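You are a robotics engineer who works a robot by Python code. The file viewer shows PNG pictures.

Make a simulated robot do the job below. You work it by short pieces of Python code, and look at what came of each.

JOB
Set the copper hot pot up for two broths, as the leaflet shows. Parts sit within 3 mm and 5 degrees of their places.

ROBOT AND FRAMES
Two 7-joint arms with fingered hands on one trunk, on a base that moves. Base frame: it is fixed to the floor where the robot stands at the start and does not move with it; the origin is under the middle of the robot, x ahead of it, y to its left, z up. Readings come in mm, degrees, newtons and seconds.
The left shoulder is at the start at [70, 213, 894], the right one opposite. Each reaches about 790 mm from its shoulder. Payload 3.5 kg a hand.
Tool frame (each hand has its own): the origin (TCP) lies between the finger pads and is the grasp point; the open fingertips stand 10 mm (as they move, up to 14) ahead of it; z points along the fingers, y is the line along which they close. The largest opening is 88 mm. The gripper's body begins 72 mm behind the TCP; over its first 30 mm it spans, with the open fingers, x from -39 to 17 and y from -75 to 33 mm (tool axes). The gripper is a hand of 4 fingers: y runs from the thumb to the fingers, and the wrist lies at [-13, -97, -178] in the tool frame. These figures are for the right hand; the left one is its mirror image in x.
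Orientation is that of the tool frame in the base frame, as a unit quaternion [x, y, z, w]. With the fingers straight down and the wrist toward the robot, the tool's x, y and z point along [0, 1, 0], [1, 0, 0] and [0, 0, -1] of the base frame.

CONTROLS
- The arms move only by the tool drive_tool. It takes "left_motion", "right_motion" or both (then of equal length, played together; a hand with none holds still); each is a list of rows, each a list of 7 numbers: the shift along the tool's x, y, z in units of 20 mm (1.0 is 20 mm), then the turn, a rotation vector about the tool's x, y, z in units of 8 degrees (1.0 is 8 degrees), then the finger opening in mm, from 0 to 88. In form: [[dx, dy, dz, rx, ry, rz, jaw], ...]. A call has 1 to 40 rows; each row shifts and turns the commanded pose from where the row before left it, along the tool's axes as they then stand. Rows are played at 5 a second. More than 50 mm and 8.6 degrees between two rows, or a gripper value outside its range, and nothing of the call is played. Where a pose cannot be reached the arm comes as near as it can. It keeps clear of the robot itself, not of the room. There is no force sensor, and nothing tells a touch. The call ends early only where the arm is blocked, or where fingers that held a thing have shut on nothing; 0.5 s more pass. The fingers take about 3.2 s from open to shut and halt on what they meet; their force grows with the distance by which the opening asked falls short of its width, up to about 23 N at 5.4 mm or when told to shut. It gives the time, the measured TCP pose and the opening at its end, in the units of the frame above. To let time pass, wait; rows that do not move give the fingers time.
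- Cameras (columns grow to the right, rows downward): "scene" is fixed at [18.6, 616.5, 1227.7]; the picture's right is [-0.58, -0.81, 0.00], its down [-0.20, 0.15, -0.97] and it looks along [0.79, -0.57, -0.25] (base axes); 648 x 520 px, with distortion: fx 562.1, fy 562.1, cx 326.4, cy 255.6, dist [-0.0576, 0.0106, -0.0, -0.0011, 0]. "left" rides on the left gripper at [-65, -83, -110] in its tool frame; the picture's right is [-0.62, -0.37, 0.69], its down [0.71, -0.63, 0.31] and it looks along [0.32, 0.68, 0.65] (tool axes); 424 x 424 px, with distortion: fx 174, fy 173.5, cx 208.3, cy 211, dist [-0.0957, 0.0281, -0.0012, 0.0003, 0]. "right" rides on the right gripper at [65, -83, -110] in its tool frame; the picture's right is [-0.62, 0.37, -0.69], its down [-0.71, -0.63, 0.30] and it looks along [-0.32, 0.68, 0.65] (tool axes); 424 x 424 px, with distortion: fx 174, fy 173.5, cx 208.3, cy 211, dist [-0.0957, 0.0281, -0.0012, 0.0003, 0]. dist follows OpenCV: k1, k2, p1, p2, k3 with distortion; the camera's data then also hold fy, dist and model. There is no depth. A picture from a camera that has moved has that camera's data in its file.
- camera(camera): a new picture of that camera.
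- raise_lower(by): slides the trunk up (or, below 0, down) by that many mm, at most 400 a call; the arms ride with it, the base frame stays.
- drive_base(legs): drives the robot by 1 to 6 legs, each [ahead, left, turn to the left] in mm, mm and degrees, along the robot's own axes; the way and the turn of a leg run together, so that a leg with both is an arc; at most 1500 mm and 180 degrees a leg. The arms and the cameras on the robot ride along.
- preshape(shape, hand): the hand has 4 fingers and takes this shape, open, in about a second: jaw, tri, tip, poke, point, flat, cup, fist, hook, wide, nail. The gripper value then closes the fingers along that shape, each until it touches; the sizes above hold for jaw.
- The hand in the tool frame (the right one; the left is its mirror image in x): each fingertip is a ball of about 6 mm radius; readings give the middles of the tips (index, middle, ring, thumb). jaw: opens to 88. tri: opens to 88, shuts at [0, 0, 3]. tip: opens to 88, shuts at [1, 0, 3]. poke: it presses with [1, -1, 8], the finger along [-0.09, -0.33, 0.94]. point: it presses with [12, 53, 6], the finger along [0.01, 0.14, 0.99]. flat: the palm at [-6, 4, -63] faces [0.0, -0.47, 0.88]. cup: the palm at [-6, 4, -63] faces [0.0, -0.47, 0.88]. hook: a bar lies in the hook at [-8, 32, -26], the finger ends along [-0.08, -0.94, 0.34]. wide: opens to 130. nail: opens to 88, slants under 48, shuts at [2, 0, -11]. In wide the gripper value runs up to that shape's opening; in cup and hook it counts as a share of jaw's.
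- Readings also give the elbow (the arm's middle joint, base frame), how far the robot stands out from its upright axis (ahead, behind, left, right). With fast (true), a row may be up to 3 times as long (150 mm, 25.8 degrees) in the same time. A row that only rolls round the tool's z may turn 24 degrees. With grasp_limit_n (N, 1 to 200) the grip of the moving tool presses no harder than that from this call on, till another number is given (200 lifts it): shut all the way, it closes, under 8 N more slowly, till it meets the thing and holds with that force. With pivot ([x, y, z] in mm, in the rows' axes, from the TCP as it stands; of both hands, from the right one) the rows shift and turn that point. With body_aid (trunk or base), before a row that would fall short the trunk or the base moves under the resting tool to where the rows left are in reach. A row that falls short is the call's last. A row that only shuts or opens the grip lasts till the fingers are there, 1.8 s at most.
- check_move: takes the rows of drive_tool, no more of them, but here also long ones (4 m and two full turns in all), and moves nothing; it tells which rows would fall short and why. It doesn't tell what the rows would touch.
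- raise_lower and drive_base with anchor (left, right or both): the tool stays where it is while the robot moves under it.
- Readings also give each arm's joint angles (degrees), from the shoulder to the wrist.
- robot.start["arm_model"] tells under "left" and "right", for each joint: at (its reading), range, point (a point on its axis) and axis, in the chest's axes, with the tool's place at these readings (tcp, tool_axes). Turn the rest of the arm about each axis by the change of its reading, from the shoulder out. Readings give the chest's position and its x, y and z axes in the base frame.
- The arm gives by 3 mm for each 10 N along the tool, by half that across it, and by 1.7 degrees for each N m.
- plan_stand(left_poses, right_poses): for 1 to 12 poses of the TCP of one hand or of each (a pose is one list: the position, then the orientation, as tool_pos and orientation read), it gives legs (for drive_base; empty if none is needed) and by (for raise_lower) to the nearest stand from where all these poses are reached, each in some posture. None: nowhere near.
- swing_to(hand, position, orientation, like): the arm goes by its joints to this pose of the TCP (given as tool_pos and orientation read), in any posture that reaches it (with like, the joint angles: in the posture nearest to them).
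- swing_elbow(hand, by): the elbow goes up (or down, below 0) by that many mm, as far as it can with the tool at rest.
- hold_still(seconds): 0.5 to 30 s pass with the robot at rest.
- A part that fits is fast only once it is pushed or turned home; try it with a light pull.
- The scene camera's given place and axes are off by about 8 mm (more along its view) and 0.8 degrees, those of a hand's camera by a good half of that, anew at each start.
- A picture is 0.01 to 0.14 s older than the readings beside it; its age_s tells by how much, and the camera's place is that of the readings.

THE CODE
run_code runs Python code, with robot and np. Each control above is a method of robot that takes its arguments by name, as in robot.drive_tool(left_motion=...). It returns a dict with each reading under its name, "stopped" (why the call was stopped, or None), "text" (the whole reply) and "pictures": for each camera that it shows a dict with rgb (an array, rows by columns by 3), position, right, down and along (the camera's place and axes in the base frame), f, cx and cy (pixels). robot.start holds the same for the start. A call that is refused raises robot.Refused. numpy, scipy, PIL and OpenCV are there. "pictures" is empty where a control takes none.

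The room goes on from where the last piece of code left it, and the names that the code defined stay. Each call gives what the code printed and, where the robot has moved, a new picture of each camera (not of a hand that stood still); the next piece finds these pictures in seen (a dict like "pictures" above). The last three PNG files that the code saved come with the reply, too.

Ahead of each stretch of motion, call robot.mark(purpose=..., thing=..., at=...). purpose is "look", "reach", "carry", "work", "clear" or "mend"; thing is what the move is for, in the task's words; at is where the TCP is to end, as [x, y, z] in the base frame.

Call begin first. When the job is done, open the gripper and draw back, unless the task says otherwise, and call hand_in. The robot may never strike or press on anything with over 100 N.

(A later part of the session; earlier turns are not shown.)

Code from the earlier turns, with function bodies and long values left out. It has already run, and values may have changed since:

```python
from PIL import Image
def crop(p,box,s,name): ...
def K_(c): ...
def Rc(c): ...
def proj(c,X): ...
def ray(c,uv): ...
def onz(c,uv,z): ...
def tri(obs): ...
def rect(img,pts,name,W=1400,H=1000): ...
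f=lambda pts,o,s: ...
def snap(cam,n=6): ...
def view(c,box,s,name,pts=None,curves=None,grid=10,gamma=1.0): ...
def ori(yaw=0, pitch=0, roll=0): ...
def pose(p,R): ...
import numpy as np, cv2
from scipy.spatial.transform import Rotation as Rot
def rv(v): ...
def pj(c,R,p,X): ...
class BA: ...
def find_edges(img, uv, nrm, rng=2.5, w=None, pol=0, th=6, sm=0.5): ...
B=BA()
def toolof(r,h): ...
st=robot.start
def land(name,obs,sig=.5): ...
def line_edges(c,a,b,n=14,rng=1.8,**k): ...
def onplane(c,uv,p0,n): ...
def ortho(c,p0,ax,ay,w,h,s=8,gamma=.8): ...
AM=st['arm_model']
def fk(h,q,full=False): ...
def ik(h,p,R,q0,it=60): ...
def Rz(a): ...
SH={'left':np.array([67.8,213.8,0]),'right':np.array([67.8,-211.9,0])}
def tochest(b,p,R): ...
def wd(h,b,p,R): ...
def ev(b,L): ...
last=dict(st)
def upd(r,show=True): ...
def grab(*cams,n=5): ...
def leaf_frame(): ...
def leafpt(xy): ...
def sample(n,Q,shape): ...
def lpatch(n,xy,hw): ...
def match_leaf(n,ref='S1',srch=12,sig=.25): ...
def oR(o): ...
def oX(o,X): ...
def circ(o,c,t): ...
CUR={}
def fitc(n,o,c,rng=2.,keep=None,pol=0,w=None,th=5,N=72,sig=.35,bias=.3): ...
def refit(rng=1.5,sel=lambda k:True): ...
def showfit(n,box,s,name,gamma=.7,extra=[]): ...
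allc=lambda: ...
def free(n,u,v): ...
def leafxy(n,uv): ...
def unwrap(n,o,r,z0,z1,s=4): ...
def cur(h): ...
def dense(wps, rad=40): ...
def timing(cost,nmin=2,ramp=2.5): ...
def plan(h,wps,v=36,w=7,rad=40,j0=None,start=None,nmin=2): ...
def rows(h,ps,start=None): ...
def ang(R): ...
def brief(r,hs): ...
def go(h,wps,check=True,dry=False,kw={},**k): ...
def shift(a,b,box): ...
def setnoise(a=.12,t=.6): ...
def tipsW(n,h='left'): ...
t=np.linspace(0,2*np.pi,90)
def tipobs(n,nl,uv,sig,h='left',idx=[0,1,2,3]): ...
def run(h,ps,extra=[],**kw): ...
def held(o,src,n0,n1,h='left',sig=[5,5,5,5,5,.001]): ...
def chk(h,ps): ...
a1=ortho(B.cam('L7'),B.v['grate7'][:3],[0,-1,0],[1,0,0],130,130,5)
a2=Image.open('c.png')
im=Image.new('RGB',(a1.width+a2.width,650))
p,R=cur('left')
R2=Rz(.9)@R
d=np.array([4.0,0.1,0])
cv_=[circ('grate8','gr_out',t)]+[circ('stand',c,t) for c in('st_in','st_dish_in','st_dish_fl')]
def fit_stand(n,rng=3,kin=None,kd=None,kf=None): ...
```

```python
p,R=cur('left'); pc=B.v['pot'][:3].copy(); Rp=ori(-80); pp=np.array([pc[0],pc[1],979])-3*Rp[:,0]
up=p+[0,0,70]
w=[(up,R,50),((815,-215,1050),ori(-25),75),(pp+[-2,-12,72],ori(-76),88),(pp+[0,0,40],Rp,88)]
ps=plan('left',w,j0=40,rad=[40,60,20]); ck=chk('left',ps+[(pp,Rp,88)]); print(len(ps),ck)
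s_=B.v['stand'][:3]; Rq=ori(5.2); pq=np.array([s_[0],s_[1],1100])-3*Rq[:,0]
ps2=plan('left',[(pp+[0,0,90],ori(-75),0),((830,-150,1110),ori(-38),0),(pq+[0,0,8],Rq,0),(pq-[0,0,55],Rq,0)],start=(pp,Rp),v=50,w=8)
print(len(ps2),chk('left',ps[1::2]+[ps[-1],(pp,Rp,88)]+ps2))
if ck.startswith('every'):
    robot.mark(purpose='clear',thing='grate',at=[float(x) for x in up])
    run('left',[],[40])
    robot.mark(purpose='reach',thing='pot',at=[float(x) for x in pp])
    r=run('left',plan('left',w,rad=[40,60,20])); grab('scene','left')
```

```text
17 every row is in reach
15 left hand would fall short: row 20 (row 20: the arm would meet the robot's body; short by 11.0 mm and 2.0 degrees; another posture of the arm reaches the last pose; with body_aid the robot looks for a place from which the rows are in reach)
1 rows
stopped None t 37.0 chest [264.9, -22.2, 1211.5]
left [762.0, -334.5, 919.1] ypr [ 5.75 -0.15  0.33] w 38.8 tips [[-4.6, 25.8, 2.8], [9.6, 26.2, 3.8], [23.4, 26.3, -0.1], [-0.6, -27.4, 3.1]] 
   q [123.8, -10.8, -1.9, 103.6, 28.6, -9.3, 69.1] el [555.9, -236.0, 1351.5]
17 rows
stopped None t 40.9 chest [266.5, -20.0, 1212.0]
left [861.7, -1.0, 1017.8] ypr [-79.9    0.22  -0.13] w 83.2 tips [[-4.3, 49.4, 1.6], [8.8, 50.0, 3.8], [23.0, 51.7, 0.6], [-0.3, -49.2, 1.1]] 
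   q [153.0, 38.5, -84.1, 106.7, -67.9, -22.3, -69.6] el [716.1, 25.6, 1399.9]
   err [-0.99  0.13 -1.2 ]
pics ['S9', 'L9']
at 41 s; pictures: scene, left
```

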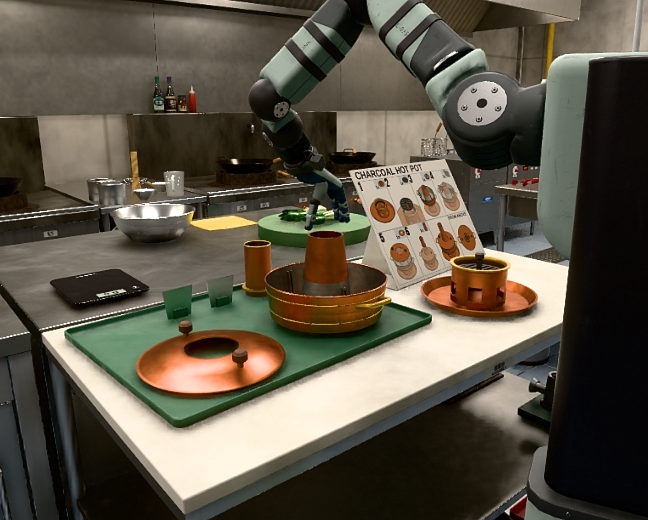

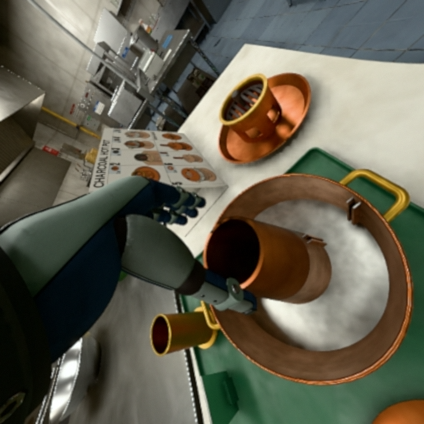

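```python
fitc('L9','pot','ch_in',pol=1,rng=3,keep=lambda u,v,a:free('L',u,v),sig=.45)
fitc('L9','pot','rim_in',pol=1,rng=2.5,keep=lambda u,v,a:(u>235)&(v<215)|(u>270)|(v>320),N=140,th=3,sig=.5)
fitc('L9','ext','ex_in',pol=1,rng=3)
fit_stand('L9',2.5,lambda u,v,a:abs(a)<165,lambda u,v,a:abs(a)<125,lambda u,v,a:(abs(a)<130)&(abs(a)>80))
B.solve(8); refit(sel=lambda k:k[0]=='L9'); B.solve(8); B.show('c_scene','c_left','c_right','stand','pot','ext','ch_in','rim_in',*[n for n in B.v if n.startswith('n_')]); B.report()
showfit('L9',(140,60,424,400),3.5,'a.png')
view(B.cam('L9'),(285,160,420,270),10,'b.png',gamma=.55)
pc=B.v['pot'][:3].copy(); pp=np.array([pc[0],pc[1],979])-3*Rp[:,0]; s_=B.v['stand'][:3]; pq=np.array([s_[0],s_[1],1098])-3*Rq[:,0]
for nm,w in {'a':[(pp+[0,0,90],ori(-75),0),((830,-150,1105),ori(-38),0),(pq+[0,0,5],Rq,0)],
 'b':[(pp+[0,0,90],ori(-78),0),((845,-190,1102),ori(-55),0),(pq+[0,0,5],Rq,0)],
 'c':[(pp+[0,0,90],ori(-78),0),((860,-190,1102),ori(-35),0),(pq+[0,0,5],Rq,0)],
 'd':[(pp+[0,0,90],ori(-80),0),((835,-240,1102),ori(-55),0),(pq+[0,0,5],Rq,0)]}.items():
    ps2=plan('left',w+[(pq-[0,0,55],Rq,0)],start=(pp,Rp),v=28,w=5); print(nm,len(ps2),chk('left',[(pp,Rp,88)]+ps2))
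```

```text
c_scene [ 0.4  -0.36 -0.37 -0.12 -0.47 -4.34] +- [0.04 0.06 0.03 1.16 0.88 1.01]
c_left [ 0.6   0.23  0.32  0.69 -0.59  8.11] +- [0.06 0.05 0.05 0.33 0.3  0.39]
c_right [ 0.47  0.35 -0.19 -4.   -0.71 -2.52] +- [0.1  0.1  0.09 0.77 0.73 0.76]
stand [ 759.17 -333.97  905.13    0.     -0.      0.  ] +- [0.28 0.28 0.45 0.01 0.01 0.  ]
pot [865.58  -0.1  994.8   -0.    -0.     0.  ] +- [0.25 0.24 0.43 0.01 0.01 0.  ]
ext [1079.82   31.05  939.83    0.      0.      0.  ] +- [0.48 0.3  0.49 0.01 0.01 0.  ]
ch_in [30.59 -0.  ] +- [0.2 0. ]
rim_in [117.48 -85.92] +- [0.15 0.14]
n_L0 [ 0.02  0.    0.01 -0.27  0.32 -0.36] +- [0.06 0.06 0.06 0.4  0.42 0.38]
n_R0 [-0.01  0.02 -0.02 -0.41  0.65  0.44] +- [0.09 0.09 0.09 0.54 0.55 0.57]
n_L1 [-0.1   0.08  0.12  0.19  0.7  -0.07] +- [0.06 0.06 0.05 0.28 0.29 0.25]
n_R1 [ 0.01  0.   -0.01  0.33 -0.51 -0.51] +- [0.09 0.09 0.09 0.54 0.55 0.56]
n_L2 [-0.08  0.01  0.01 -0.69  0.51  0.5 ] +- [0.08 0.08 0.06 0.41 0.4  0.27]
n_L3 [-0.06  0.03 -0.03 -0.91 -0.5   0.27] +- [0.08 0.08 0.05 0.4  0.38 0.26]
n_L4 [-0.03  0.01 -0.05  0.75 -0.17 -0.25] +- [0.11 0.11 0.09 0.46 0.46 0.43]
n_L5 [0. 0. 0. 0. 0. 0.] +- [0.12 0.12 0.12 0.7  0.7  0.7 ]
n_L6 [0. 0. 0. 0. 0. 0.] +- [0.12 0.12 0.12 0.7  0.7  0.7 ]
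n_L7 [ 0.08 -0.17 -0.1   0.12 -0.15 -0.05] +- [0.07 0.06 0.06 0.18 0.19 0.19]
n_L8 [ 0.1  -0.08  0.03 -0.06  0.1   0.36] +- [0.06 0.06 0.06 0.18 0.19 0.18]
n_L9 [ 0.14  0.    0.08  0.07 -0.09 -0.31] +- [0.06 0.06 0.05 0.23 0.23 0.18]
a 24 left hand would fall short: row 16 (row 16: the arm would meet the robot's body; short by 7.0 mm and 1.0 degrees; another posture of the arm reaches the last pose; with body_aid the robot looks for a place from which the rows are in reach)
b 26 every row is in reach
c 24 left hand would fall short: row 18 (row 18: the arm would meet the robot's body; short by 10.0 mm and 2.0 degrees; another posture of the arm reaches the last pose; with body_aid the robot looks for a place from which the rows are in reach)
d 28 left hand would fall short: row 20 (row 20: the arm would meet the robot's body; short by 10.0 mm and 5.0 degrees; another posture of the arm reaches the last pose; with body_aid the robot looks for a place from which the rows are in reach)
at 41 s; pictures: scene, a.png, b.png
```

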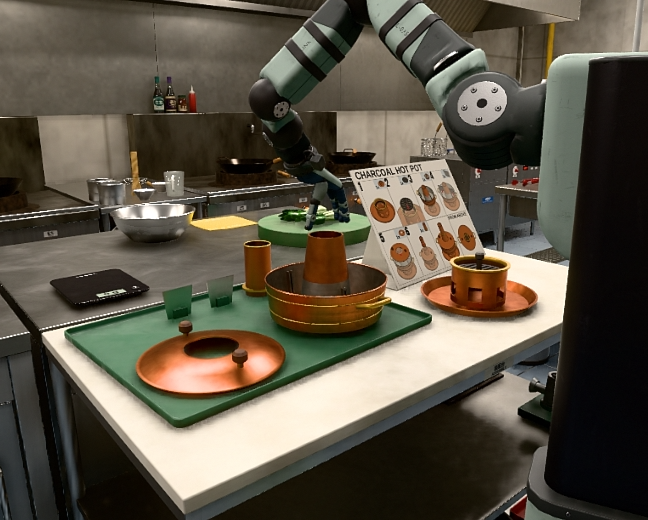

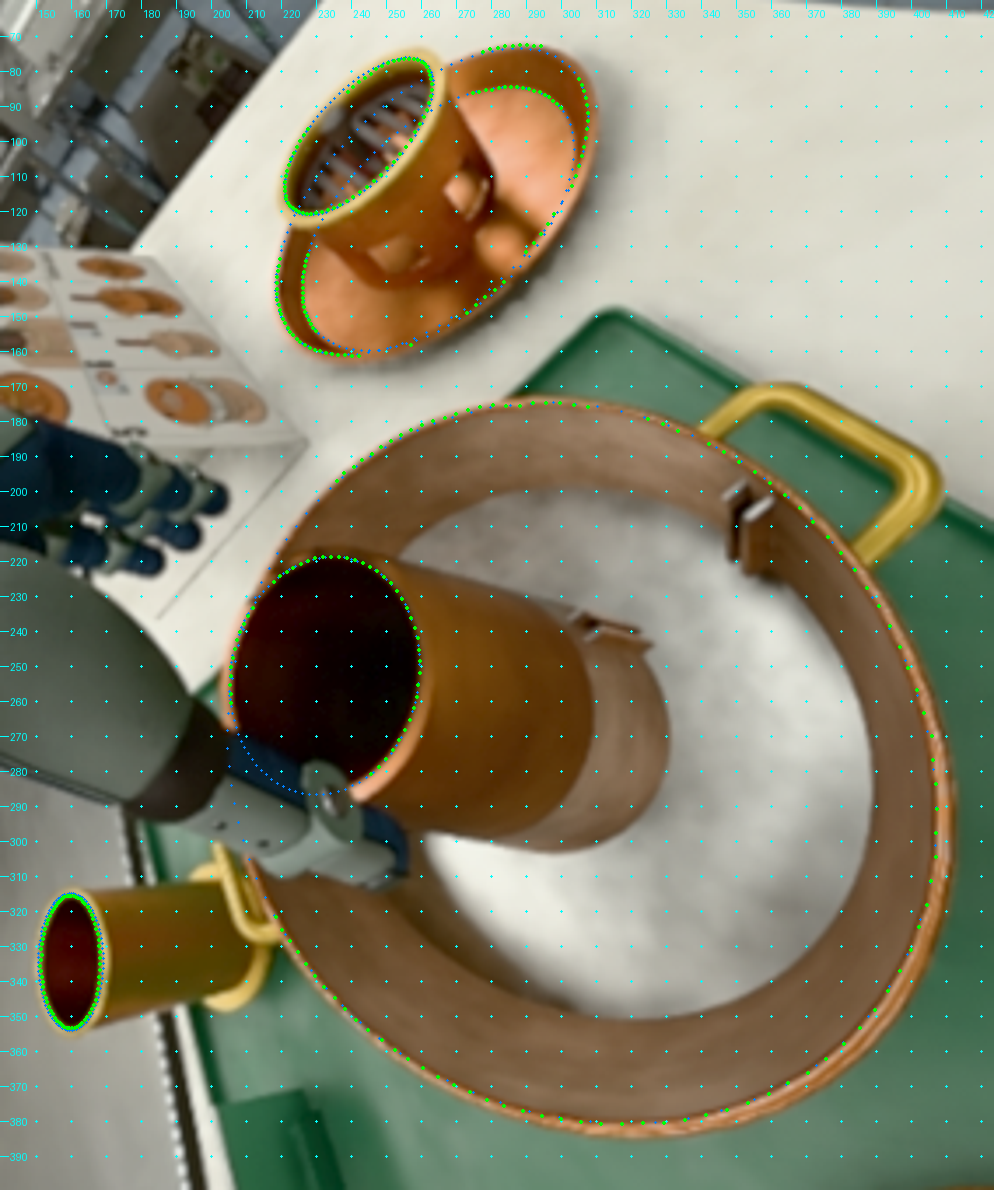

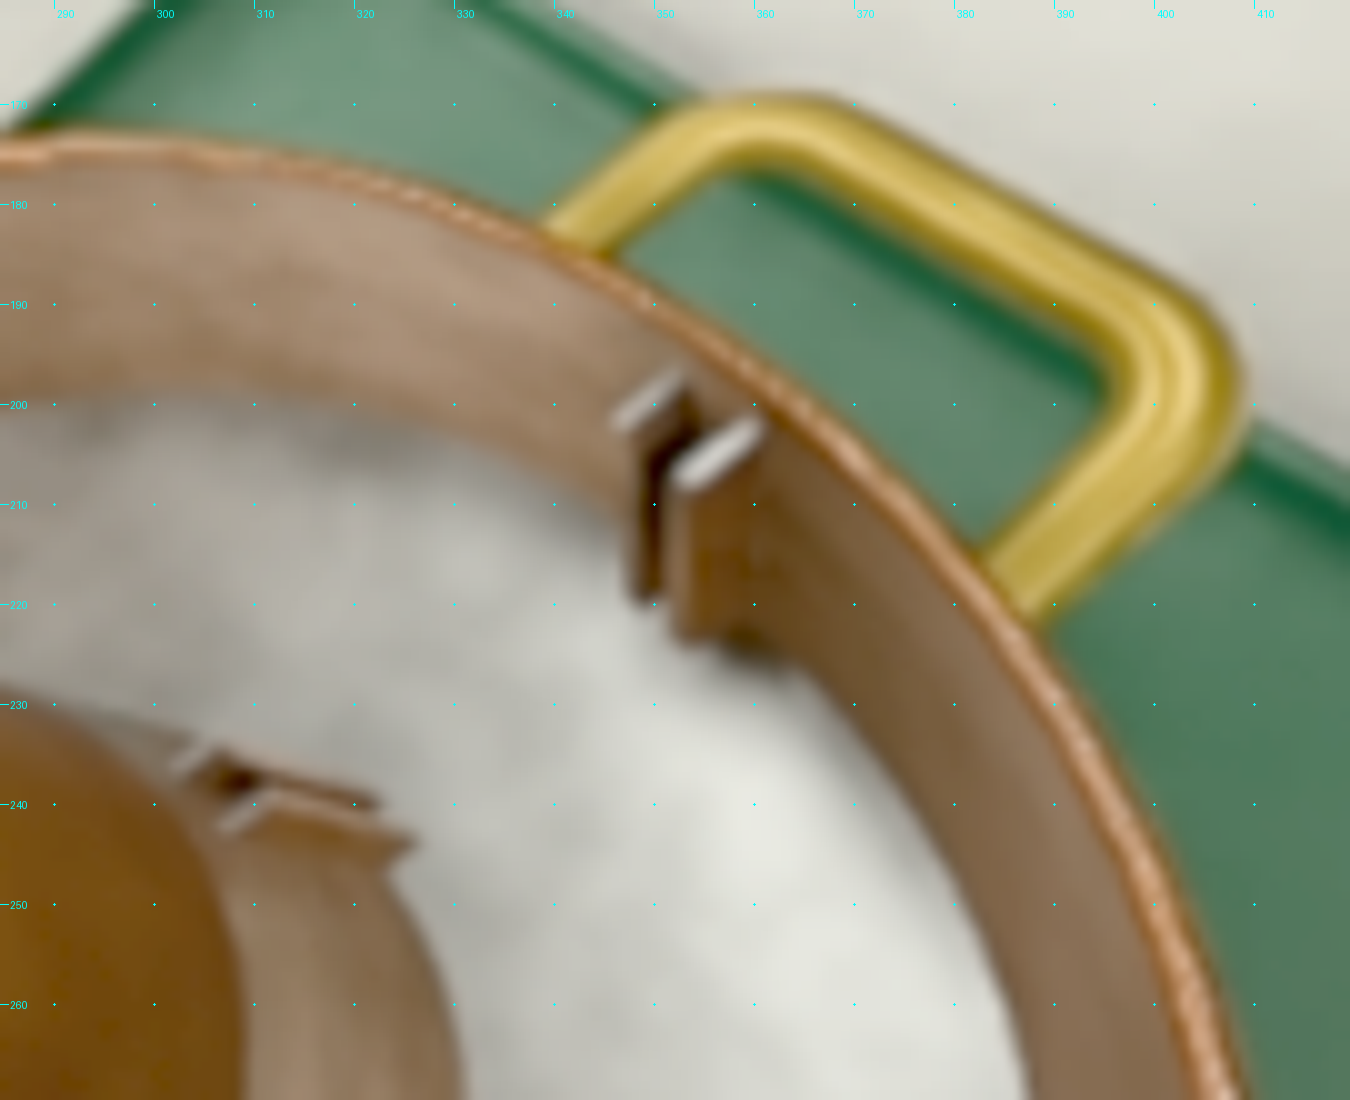

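```python
B.pri['pot'][1][5]=30; B.v['pot'][5]=6.5
B.add('gw',[110.5,4.6,-101],[5,2,10]); B.add('gc',[50,3.2,-101],[5,2,10])
def gpts(o,g,side): r,y,h=B.v[g]; return oX(o,[[side*r,-y,h],[side*r,y,h]])
def gobs(n,o,g,side,uv,sig=.4): B.pt(o+g+str(side),n,[o,g],lambda:gpts(o,g,side),uv,sig)
gobs('L9','pot','gw',-1,[(349.4,199.6),(356.3,204.8)]); gobs('L9','pot','gc',-1,[(304.3,235.3),(309.3,240.7)])
gobs('L1','pot','gw',-1,[(342.8,292.3),(338,296.6)]); gobs('S0','pot','gw',1,[(290.9,270.1),(287.4,271)]); gobs('S0','pot','gc',-1,[(344.1,287.2),(341.3,287.8)],.5)
B.add('fl_out',[109,-160],10); B.add('fl_in',[53,-160],10); B.add('tin',[45,-86],10); B.add('p_bot',[111,-163],10); B.add('ch_out',[34,0],[3,.2]); B.add('rim_out',[120.5,-86],[3,1])
B.solve(8,free=['pot','gw','gc']) if False else None
refit(sel=lambda k:k[1]=='pot'); B.solve(8); refit(sel=lambda k:k[1]=='pot'); B.solve(8); B.show('pot','gw','gc'); B.report()
cv_=[circ('pot',c,t) for c in('fl_out','fl_in','tin','ch_out','rim_out')]
view(B.cam('L9'),(195,160,424,395),4.5,'a.png',curves=cv_,gamma=.7)
view(B.cam('S9'),(255,220,400,345),8,'b.png',curves=cv_[2:]+[circ('pot','p_bot',t)],gamma=.6)
Ro=oR('pot'); ortho(B.cam('L9'),oX('pot',[-80,0,B.v['gw'][2]])[0],-Ro[:,0],-Ro[:,1],90,40,14,gamma=.6).save('c.png')
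```

```text
pot [865.52  -0.13 994.83  -0.    -0.     7.19] +- [0.25 0.24 0.43 0.01 0.01 0.13]
gw [111.78   4.57 -96.99] +- [0.24 0.23 0.53]
gc [ 49.5    4.29 -97.06] +- [0.34 0.32 0.63]
at 41 s; pictures: a.png, b.png, c.png
```

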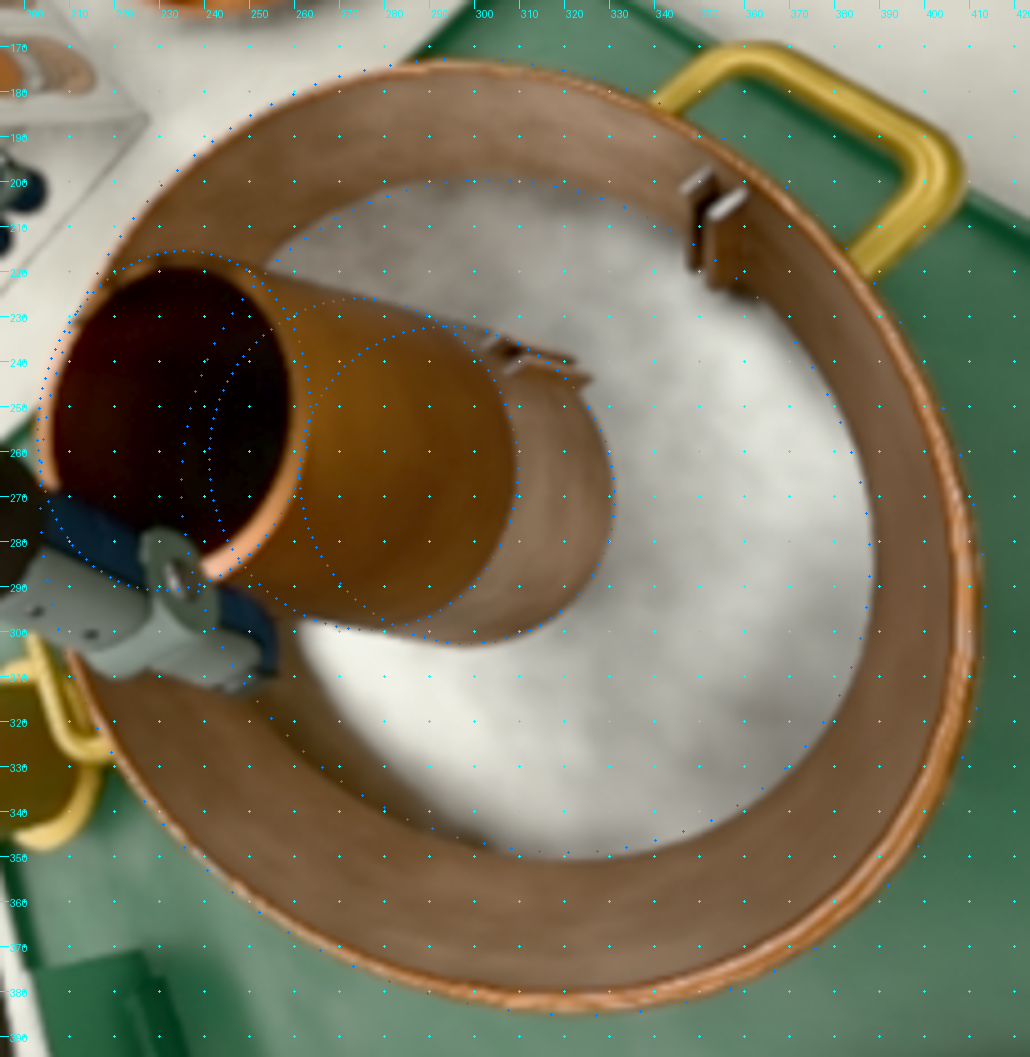

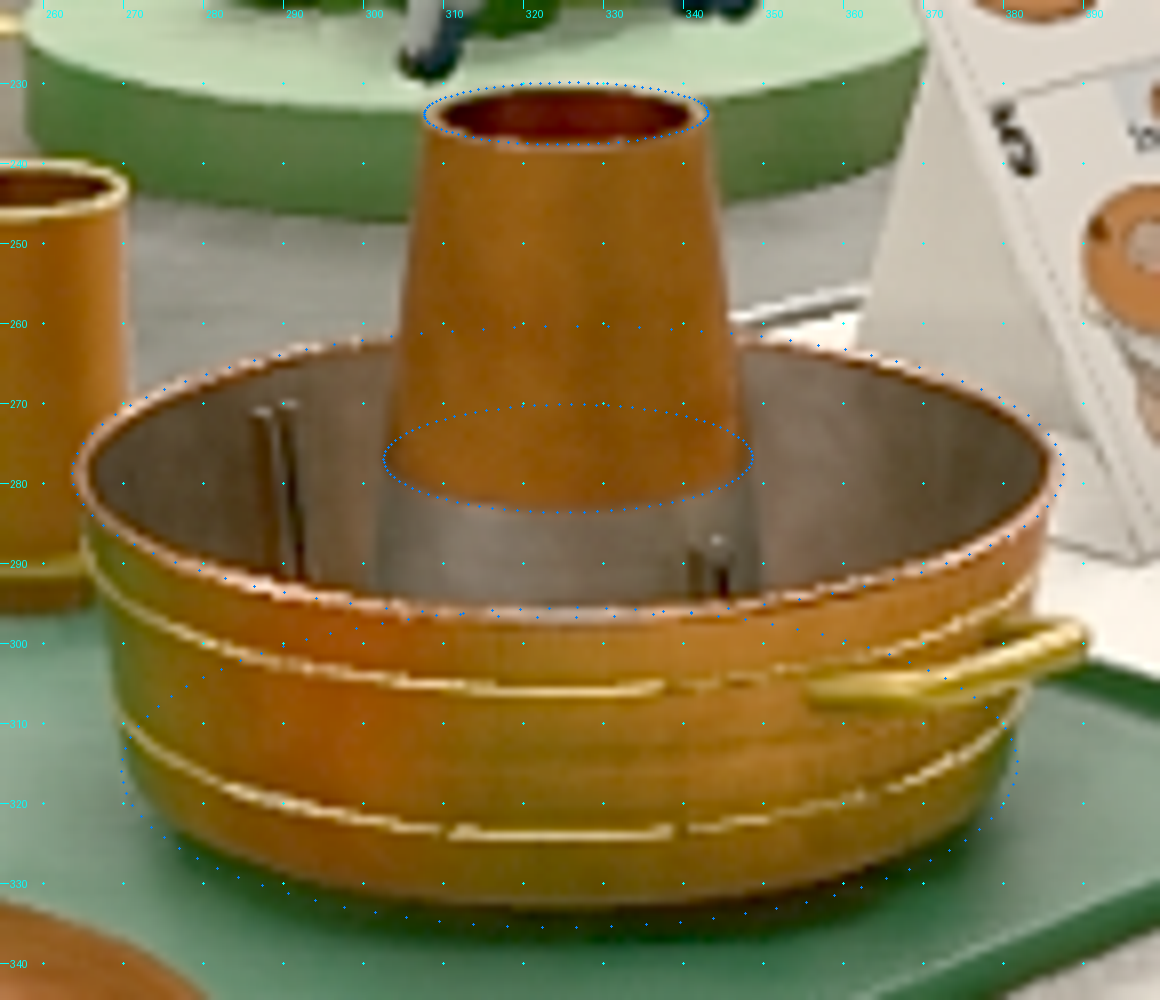

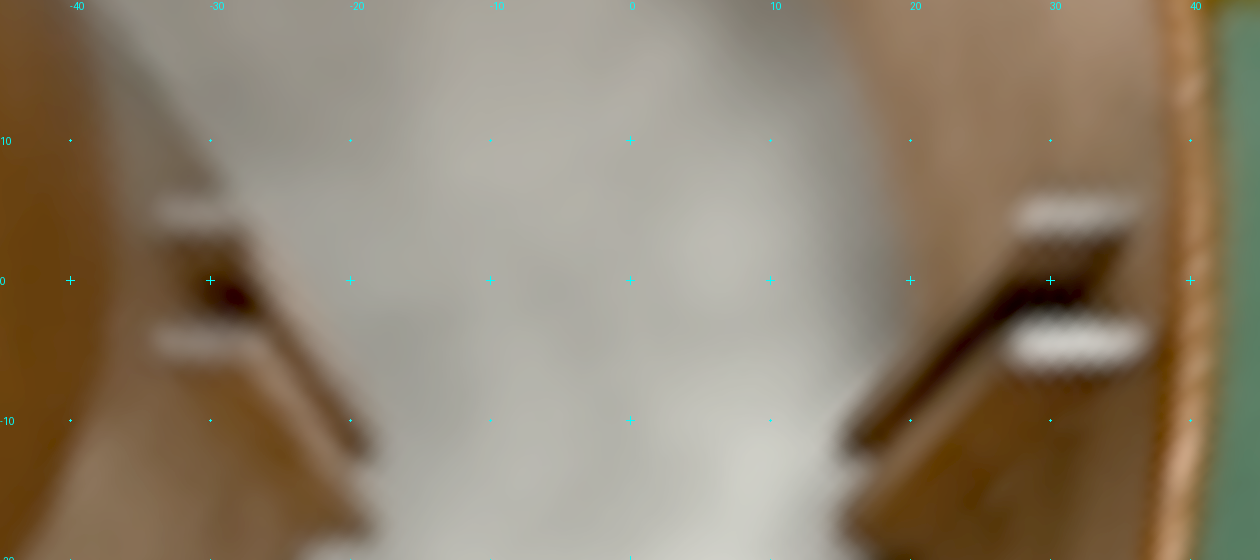

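```python
pc=B.v['pot'][:3].copy(); s_=B.v['stand'][:3]
for y0 in(-80,-95,-110):
  Rp=ori(y0); Rq=ori(y0+84.5); pp=np.array([pc[0],pc[1],979])-3*Rp[:,0]; pq=np.array([s_[0],s_[1],1095])-3*Rq[:,0]
  app=plan('left',[(pp,Rp,88)],v=14)
  for nm,mid,f_ in [('st',(812,-167),.5),('st2',(812,-167),.25),('b',(845,-190),.3),('b2',(845,-190),.55)]:
    w=[(pp+[0,0,90],Rp,0),((*mid,1098),ori(y0+84.5*f_),0),(pq+[0,0,3],Rq,0)]
    ps2=plan('left',w+[(pq-[0,0,48],Rq,0)],start=(pp,Rp),v=28,w=5); print(y0,nm,len(ps2),chk('left',app+ps2)[:150])
```

```text
-80 st 24 left hand would fall short: row 20 (row 20: the arm would meet the robot's body; short by 5.0 mm and 1.0 degrees; another posture of the arm reaches t
-80 st2 26 left hand would fall short: row 22 (row 22: the arm would meet the robot's body; short by 11.0 mm and 4.0 degrees; another posture of the arm reaches 
-80 b 26 every row is in reach
-80 b2 24 left hand would fall short: row 22 (row 22: the arm would meet the robot's body; short by 22.0 mm and 5.0 degrees; another posture of the arm reaches 
-95 st 24 left hand would fall short: row 25 (row 25: the arm would meet the robot's body; short by 19.0 mm and 5.0 degrees; another posture of the arm reaches 
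-95 st2 26 every row is in reach
-95 b 26 left hand would fall short: row 25 (row 25: the arm would meet the robot's body; short by 13.0 mm and 5.0 degrees; another posture of the arm reaches 
-95 b2 24 every row is in reach
-110 st 24 every row is in reach
-110 st2 26 left hand would fall short: row 29 (row 29: the arm would meet the robot's body; short by 11.0 mm and 5.0 degrees; another posture of the arm reaches 
-110 b 26 every row is in reach
-110 b2 24 every row is in reach
at 41 s; pictures: scene
```

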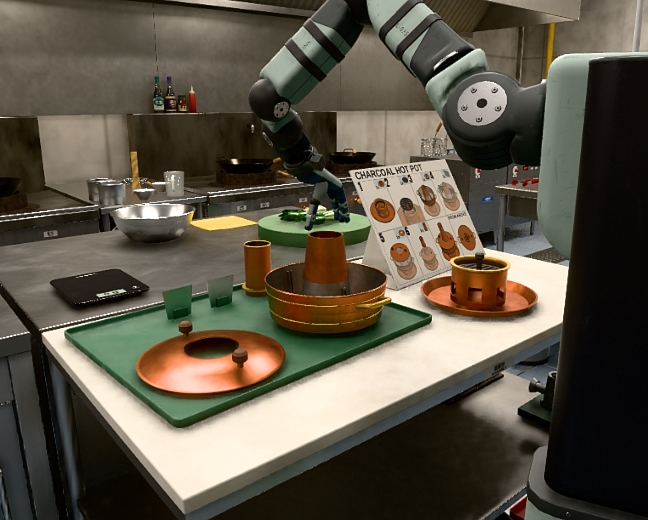

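```python
def chestT(r=None):
    r=r or last; return np.array(r['chest position']),np.array(r['chest axes']).T
def swivel(h,q):
    _,_,ps,_=fk(h,q,True); s=SH[h]; u=ps[5]-s; u/=np.linalg.norm(u); e=ps[3]-s; e-=u*(e@u); up=np.array([0,0,1.])-u*u[2]; up/=np.linalg.norm(up); lf=np.cross(up,u)
    return np.degrees(np.arctan2(e@lf*(1 if h=='left' else -1),e@up))
def sim(h,ps,q0,rd=None,ch=None):
    c,C=ch or chestT(rd); lim=np.array(AM[h]['range']); q=np.array(q0,float); out=[]
    for p,R,_ in ps:
        p=C.T@(p-c);R=C.T@R
        for k in range(15):
            P_,Rt,pts,ax=fk(h,q,True); e=np.r_[(p-P_)/200,Rot.from_matrix(R@Rt.T).as_rotvec()]
            if np.linalg.norm(e)<1e-4: break
            J=np.r_[np.cross(ax,P_-pts).T/200,ax.T]; dq=J.T@np.linalg.solve(J@J.T+1e-4*np.eye(6),e); dq*=min(1,.05/np.abs(dq).max()); q=np.clip(q+np.degrees(dq),lim[:,0],lim[:,1])
        out.append(np.r_[q,swivel(h,q),np.linalg.norm(e)*200])
    return np.array(out)
for n in('L0','L1','L2','L3','L4','L5','L6','L7','L8','L9'): print(n,B.pics[n]['read']['left_joint angles'] if 'read' in B.pics[n] else '',swivel('left',B.pics[n].get('read',st)['left_joint angles']).round())
Rp=ori(-80); Rq=ori(4.5); pp=np.array([pc[0],pc[1],979])-3*Rp[:,0]; pq=np.array([s_[0],s_[1],1095])-3*Rq[:,0]
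print(sim('left',ps,B.pics['L8']['read']['left_joint angles'])[::4].round())
w=[(pp+[0,0,90],Rp,0),((820,-170,1098),ori(-42),0),(pq+[0,0,3],Rq,0)]
ps2=plan('left',w+[(pq-[0,0,48],Rq,0)],start=(pp,Rp),v=28,w=5)
print(sim('left',[(pp,Rp,0)]+ps2,last['left_joint angles'])[::2].round())
def selfmotion(h,q,sw):
    q=np.array(q,float); p,R=fk(h,q)
    for k in range(400):
        P_,Rt,pts,ax=fk(h,q,True); e=np.r_[(p-P_)/200,Rot.from_matrix(R@Rt.T).as_rotvec()]; J=np.r_[np.cross(ax,P_-pts).T/200,ax.T]; n=np.linalg.svd(J)[2][-1]
        s0=swivel(h,q); g=(swivel(h,q+n*.1)-s0)/.1; q=q+np.degrees(np.linalg.pinv(J)@e)+n*np.clip((sw-s0)/g,-2,2)
        if abs(sw-s0)<.05 and np.linalg.norm(e)<1e-4: break
    return q
q0=np.array(last['left_joint angles'])
for sw in(10,20,30,45):
    q1=selfmotion('left',q0,sw); m=fk('left',(q0+q1)/2); print(sw,q1.round(),chestT()[1]@(m[0]-fk('left',q0)[0]),np.degrees(Rot.from_matrix(m[1]@fk('left',q0)[1].T).magnitude())); print(sim('left',[(pp,Rp,0)]+ps2,q1)[-8::3].round())
```

```text
L0  -18.0
L1 [152.4, -5.9, 22.9, 100.7, 18.9, -15.1, 10.2] 3.0
L2 [127.5, 10.5, 3.4, 74.6, 10.8, -14.4, -3.9] 7.0
L3 [170.2, 38.5, -97.4, 105.8, -24.5, 0.9, -9.1] -10.0
L4 [151.7, 83.3, -97.3, 46.6, -32.6, -4.9, 20.4] -23.0
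L5 [152.4, 87.0, -94.0, 44.5, -29.5, -4.5, 17.6] -20.0
L6 [148.0, 68.9, -102.4, 63.7, -41.1, 0.0, 21.4] -32.0
L7 [131.9, -11.4, -1.2, 107.3, 27.8, -12.5, 66.7] -14.0
L8 [124.0, -10.8, -1.9, 103.7, 28.6, -9.3, 69.1] -14.0
L9 [153.0, 38.5, -84.1, 106.7, -67.9, -22.3, -69.6] -12.0
[[126. -11.  -2. 103.  29. -11.  68. -14.   0.]
 [146.  -4.  -9. 121.  20.  -1.  46. -12.   0.]
 [166.  17. -34. 132.  -1.   9. -12.   6.   0.]
 [170.  26. -69. 123. -36. -12. -58.   5.   0.]
 [169.  39. -80. 109. -48. -28. -75.   4.   0.]]
[[149.  43. -79. 106. -65. -18. -73. -11.   0.]
 [152.  39. -83. 107. -67. -21. -70. -12.   0.]
 [156.  32. -86. 107. -69. -26. -64. -12.   0.]
 [154.  23. -83. 116. -66. -18. -56. -14.   0.]
 [152.  13. -78. 123. -61. -10. -45. -18.   0.]
 [149.   2. -72. 128. -56.  -2. -29. -24.   0.]
 [146. -10. -66. 130. -50.   2.  -8. -32.   0.]
 [143. -21. -62. 129. -44.   3.  13. -41.   0.]
 [149. -23. -45. 126. -27.  -3.  31. -36.  11.]
 [153. -23. -28. 121.  -8. -12.  46. -31.   2.]
 [151. -23. -19. 113.   2. -23.  58. -29.   1.]
 [146. -23. -15. 108.   8. -27.  65. -28.   0.]
 [143. -23. -14. 108.   9. -24.  67. -28.   0.]]
10 [176.  40. -80. 110. -40. -30. -79.] [ 2.88  2.05 -1.16] 0.7138458509159818
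[[152. -23. -34. 124. -15.  -8.  38. -32.   1.]
 [151. -23. -19. 113.   2. -23.  58. -29.   1.]
 [144. -23. -14. 108.   9. -25.  67. -28.   0.]]
20 [188.  41. -78. 111. -26. -32. -84.] [ 6.18  4.3  -2.59] 1.4979563241445861
[[152. -23. -34. 124. -15.  -8.  38. -32.   1.]
 [151. -23. -19. 113.   2. -23.  58. -29.   1.]
 [144. -23. -14. 108.   9. -25.  67. -28.   0.]]
30 [199.  43. -76. 111. -11. -33. -89.] [10.65  7.33 -4.61] 2.5473416539932487
[[152. -23. -34. 124. -15.  -8.  38. -32.   1.]
 [151. -23. -19. 113.   2. -23.  58. -29.   1.]
 [144. -23. -14. 108.   9. -25.  67. -28.   0.]]
45 [216.  46. -75. 111.  11. -33. -97.] [19.41 13.34 -8.62] 4.625543699888581
[[152. -23. -34. 124. -15.  -8.  38. -32.   1.]
 [151. -23. -19. 113.   2. -23.  58. -29.   1.]
 [144. -23. -14. 108.   9. -25.  67. -28.   0.]]
at 41 s; pictures: none, as the robot has not moved
```

```python
Rp=ori(-110); Rq=ori(-25.5); pp=np.array([pc[0],pc[1],978])-3*Rp[:,0]; pq=np.array([s_[0],s_[1],1095])-3*Rq[:,0]
r=run('left',plan('left',[(pp,Rp,88)],v=12),[0,0],grasp_limit_n=200)
grab('scene','left')
cv_=[circ('pot',c,t) for c in('ch_in','rim_in')]
view(B.cam('L10'),(150,130,424,410),4,'a.png',curves=cv_,gamma=.6,pts=B.proj('L10',tipsW('L10')))
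view(B.cam('S10'),(255,190,400,345),7,'b.png',curves=cv_,gamma=.6,pts=B.proj('S10',tipsW('L10')))
```

```text
9 rows
stopped None t 44.5 chest [267.7, -19.3, 1213.9]
left [864.1, 1.4, 978.4] ypr [-110.04   -0.      0.  ] w 69.4 tips [[-5.5, 38.3, 3.8], [10.0, 38.5, 3.0], [23.0, 33.4, 0.5], [1.0, -39.9, 3.6]] 
   q [148.4, 49.5, -74.0, 90.2, -68.8, -39.8, -85.2] el [742.2, 47.0, 1354.0]
   err [1.4 0.5 0.4]
pics ['S10', 'L10']
at 45 s; pictures: scene, left, a.png, b.png
```

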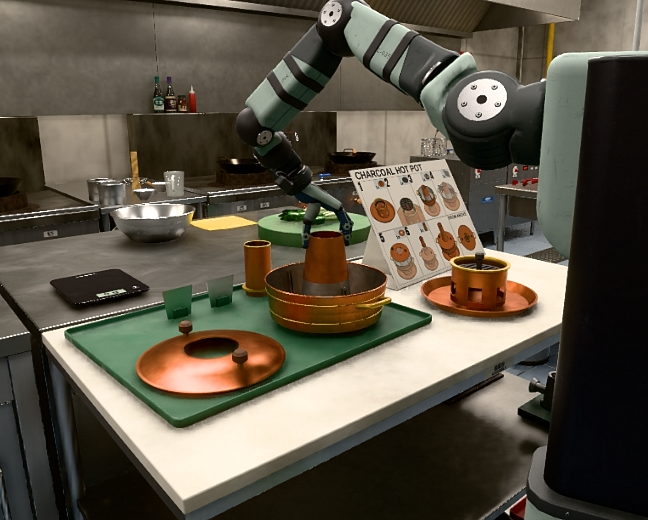

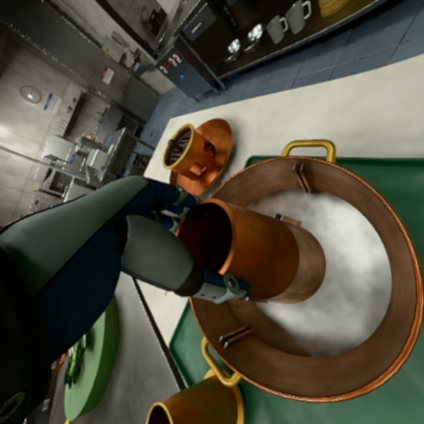

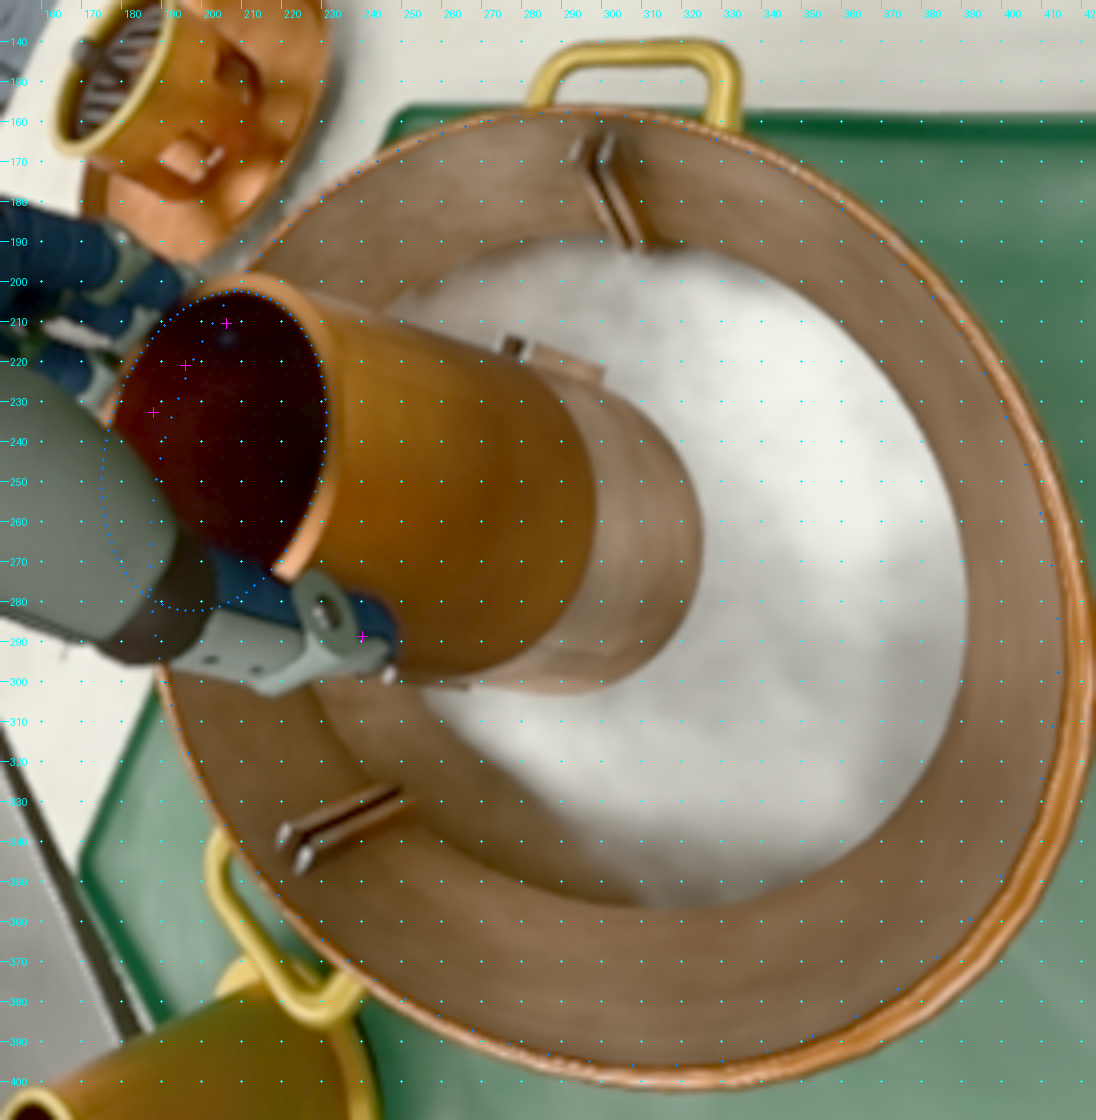

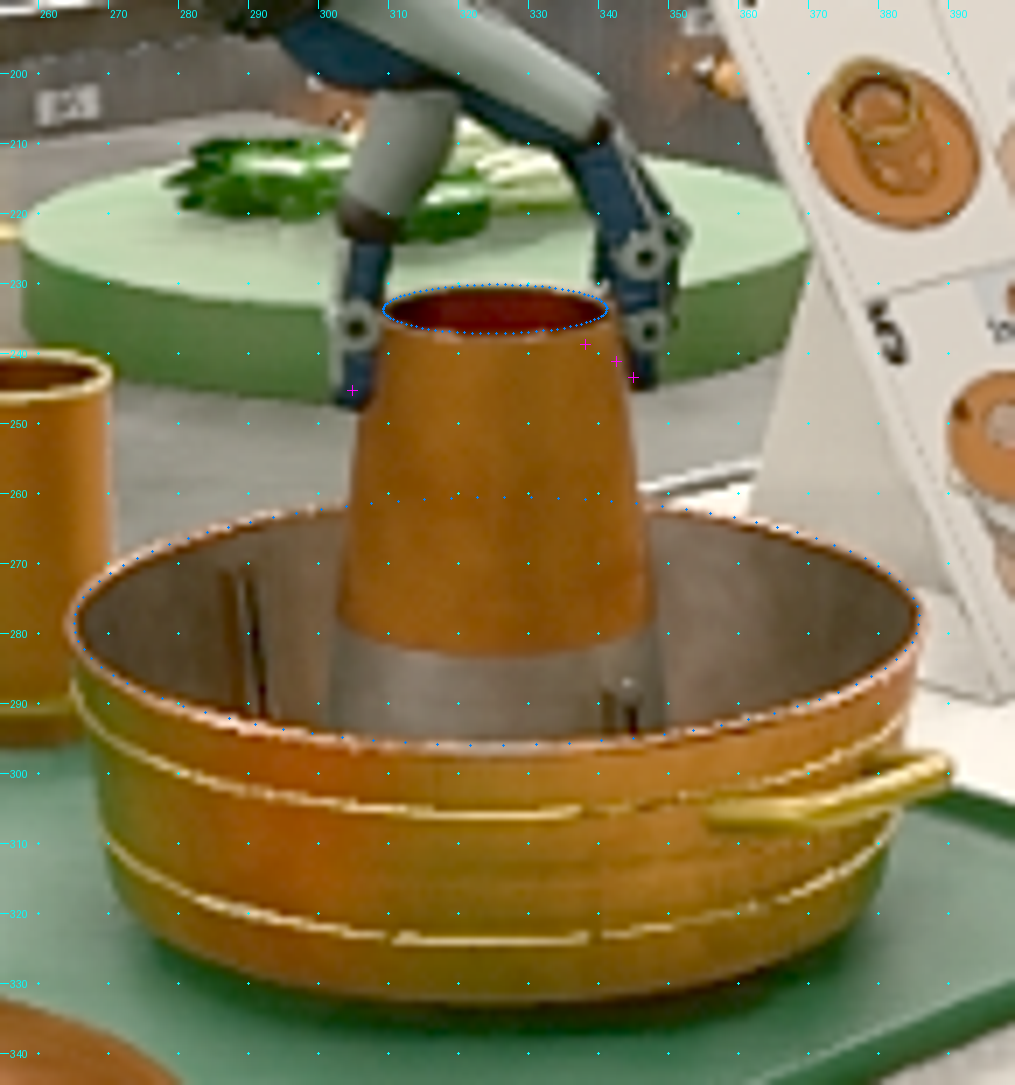

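```python
kch=lambda u,v,a:(v<268)&((u>195)|(v<232)); krim=lambda u,v,a:(u>218)|(v>305)
fitc('L10','pot','ch_in',pol=1,rng=2,keep=kch,sig=.45); fitc('L10','pot','rim_in',pol=1,rng=2,keep=krim,N=140,th=3,sig=.5)
gobs('L10','pot','gw',-1,[(294.2,167),(301.1,166.6)]); gobs('L10','pot','gw',1,[(221,338.2),(225.3,344.6)]); gobs('L10','pot','gc',-1,[(274.4,214.8),(281.6,217.2)],.5)
fit_stand('L10',2,lambda u,v,a:abs(a)<160)
B.solve(6); refit(sel=lambda k:k[0]=='L10'); B.solve(6); B.show('pot','stand','gw','gc','n_L10','c_left'); B.report()
robot.mark(purpose='carry',thing='pot',at=[float(pq[0]),float(pq[1]),1048.])
p,R=cur('left')
r=run('left',plan('left',[(p+[0,0,28],R,0)],v=10))
grab('scene','left')
held('pot11','pot','L10','L11',sig=[10,10,10,5,5,5])
cv_=[circ('pot11',c,t) for c in('ch_in','rim_in')]
view(B.cam('L11'),(150,130,424,410),4,'a.png',curves=cv_,gamma=.6,pts=B.proj('L11',np.r_[gpts('pot11','gw',1),gpts('pot11','gw',-1)]))
view(B.cam('S11'),(255,190,400,345),7,'b.png',curves=cv_,gamma=.6)
```

```text
pot [865.58   0.21 994.97   0.    -0.     7.18] +- [0.19 0.2  0.42 0.01 0.01 0.1 ]
stand [ 759.19 -333.69  905.33    0.     -0.      0.  ] +- [0.24 0.24 0.44 0.01 0.01 0.  ]
gw [111.67   4.42 -97.42] +- [0.22 0.17 0.37]
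gc [ 49.53   4.43 -97.07] +- [0.26 0.26 0.5 ]
n_L10 [ 0.08  0.07  0.02  0.17 -0.39 -0.57] +- [0.06 0.06 0.06 0.2  0.19 0.16]
c_left [ 0.63  0.2   0.34  0.45 -0.43  8.36] +- [0.05 0.05 0.05 0.31 0.27 0.36]
  res ('potgw1', 'L10') 4 1.32 [-1.7  2.   0.1  0.4]
5 rows
stopped stopped in row 5 (left hand): the held thing left the tool; the commanded pose is now the measured one t 46.0 chest [268.2, -19.7, 1213.9]
left [865.0, -0.3, 1004.8] ypr [-110.04    0.02   -0.11] w 24.0 tips [[-5.3, 15.1, 2.4], [8.9, 24.2, 3.5], [23.0, 29.6, -0.2], [-1.0, -10.5, 0.5]] 
   q [151.7, 46.7, -76.7, 90.6, -71.0, -42.0, -82.3] el [737.7, 44.9, 1368.3]
   err [ 0.9 -1.7 -1.6]
pics ['S11', 'L11']
at 46 s; pictures: scene, left, a.png, b.png
```

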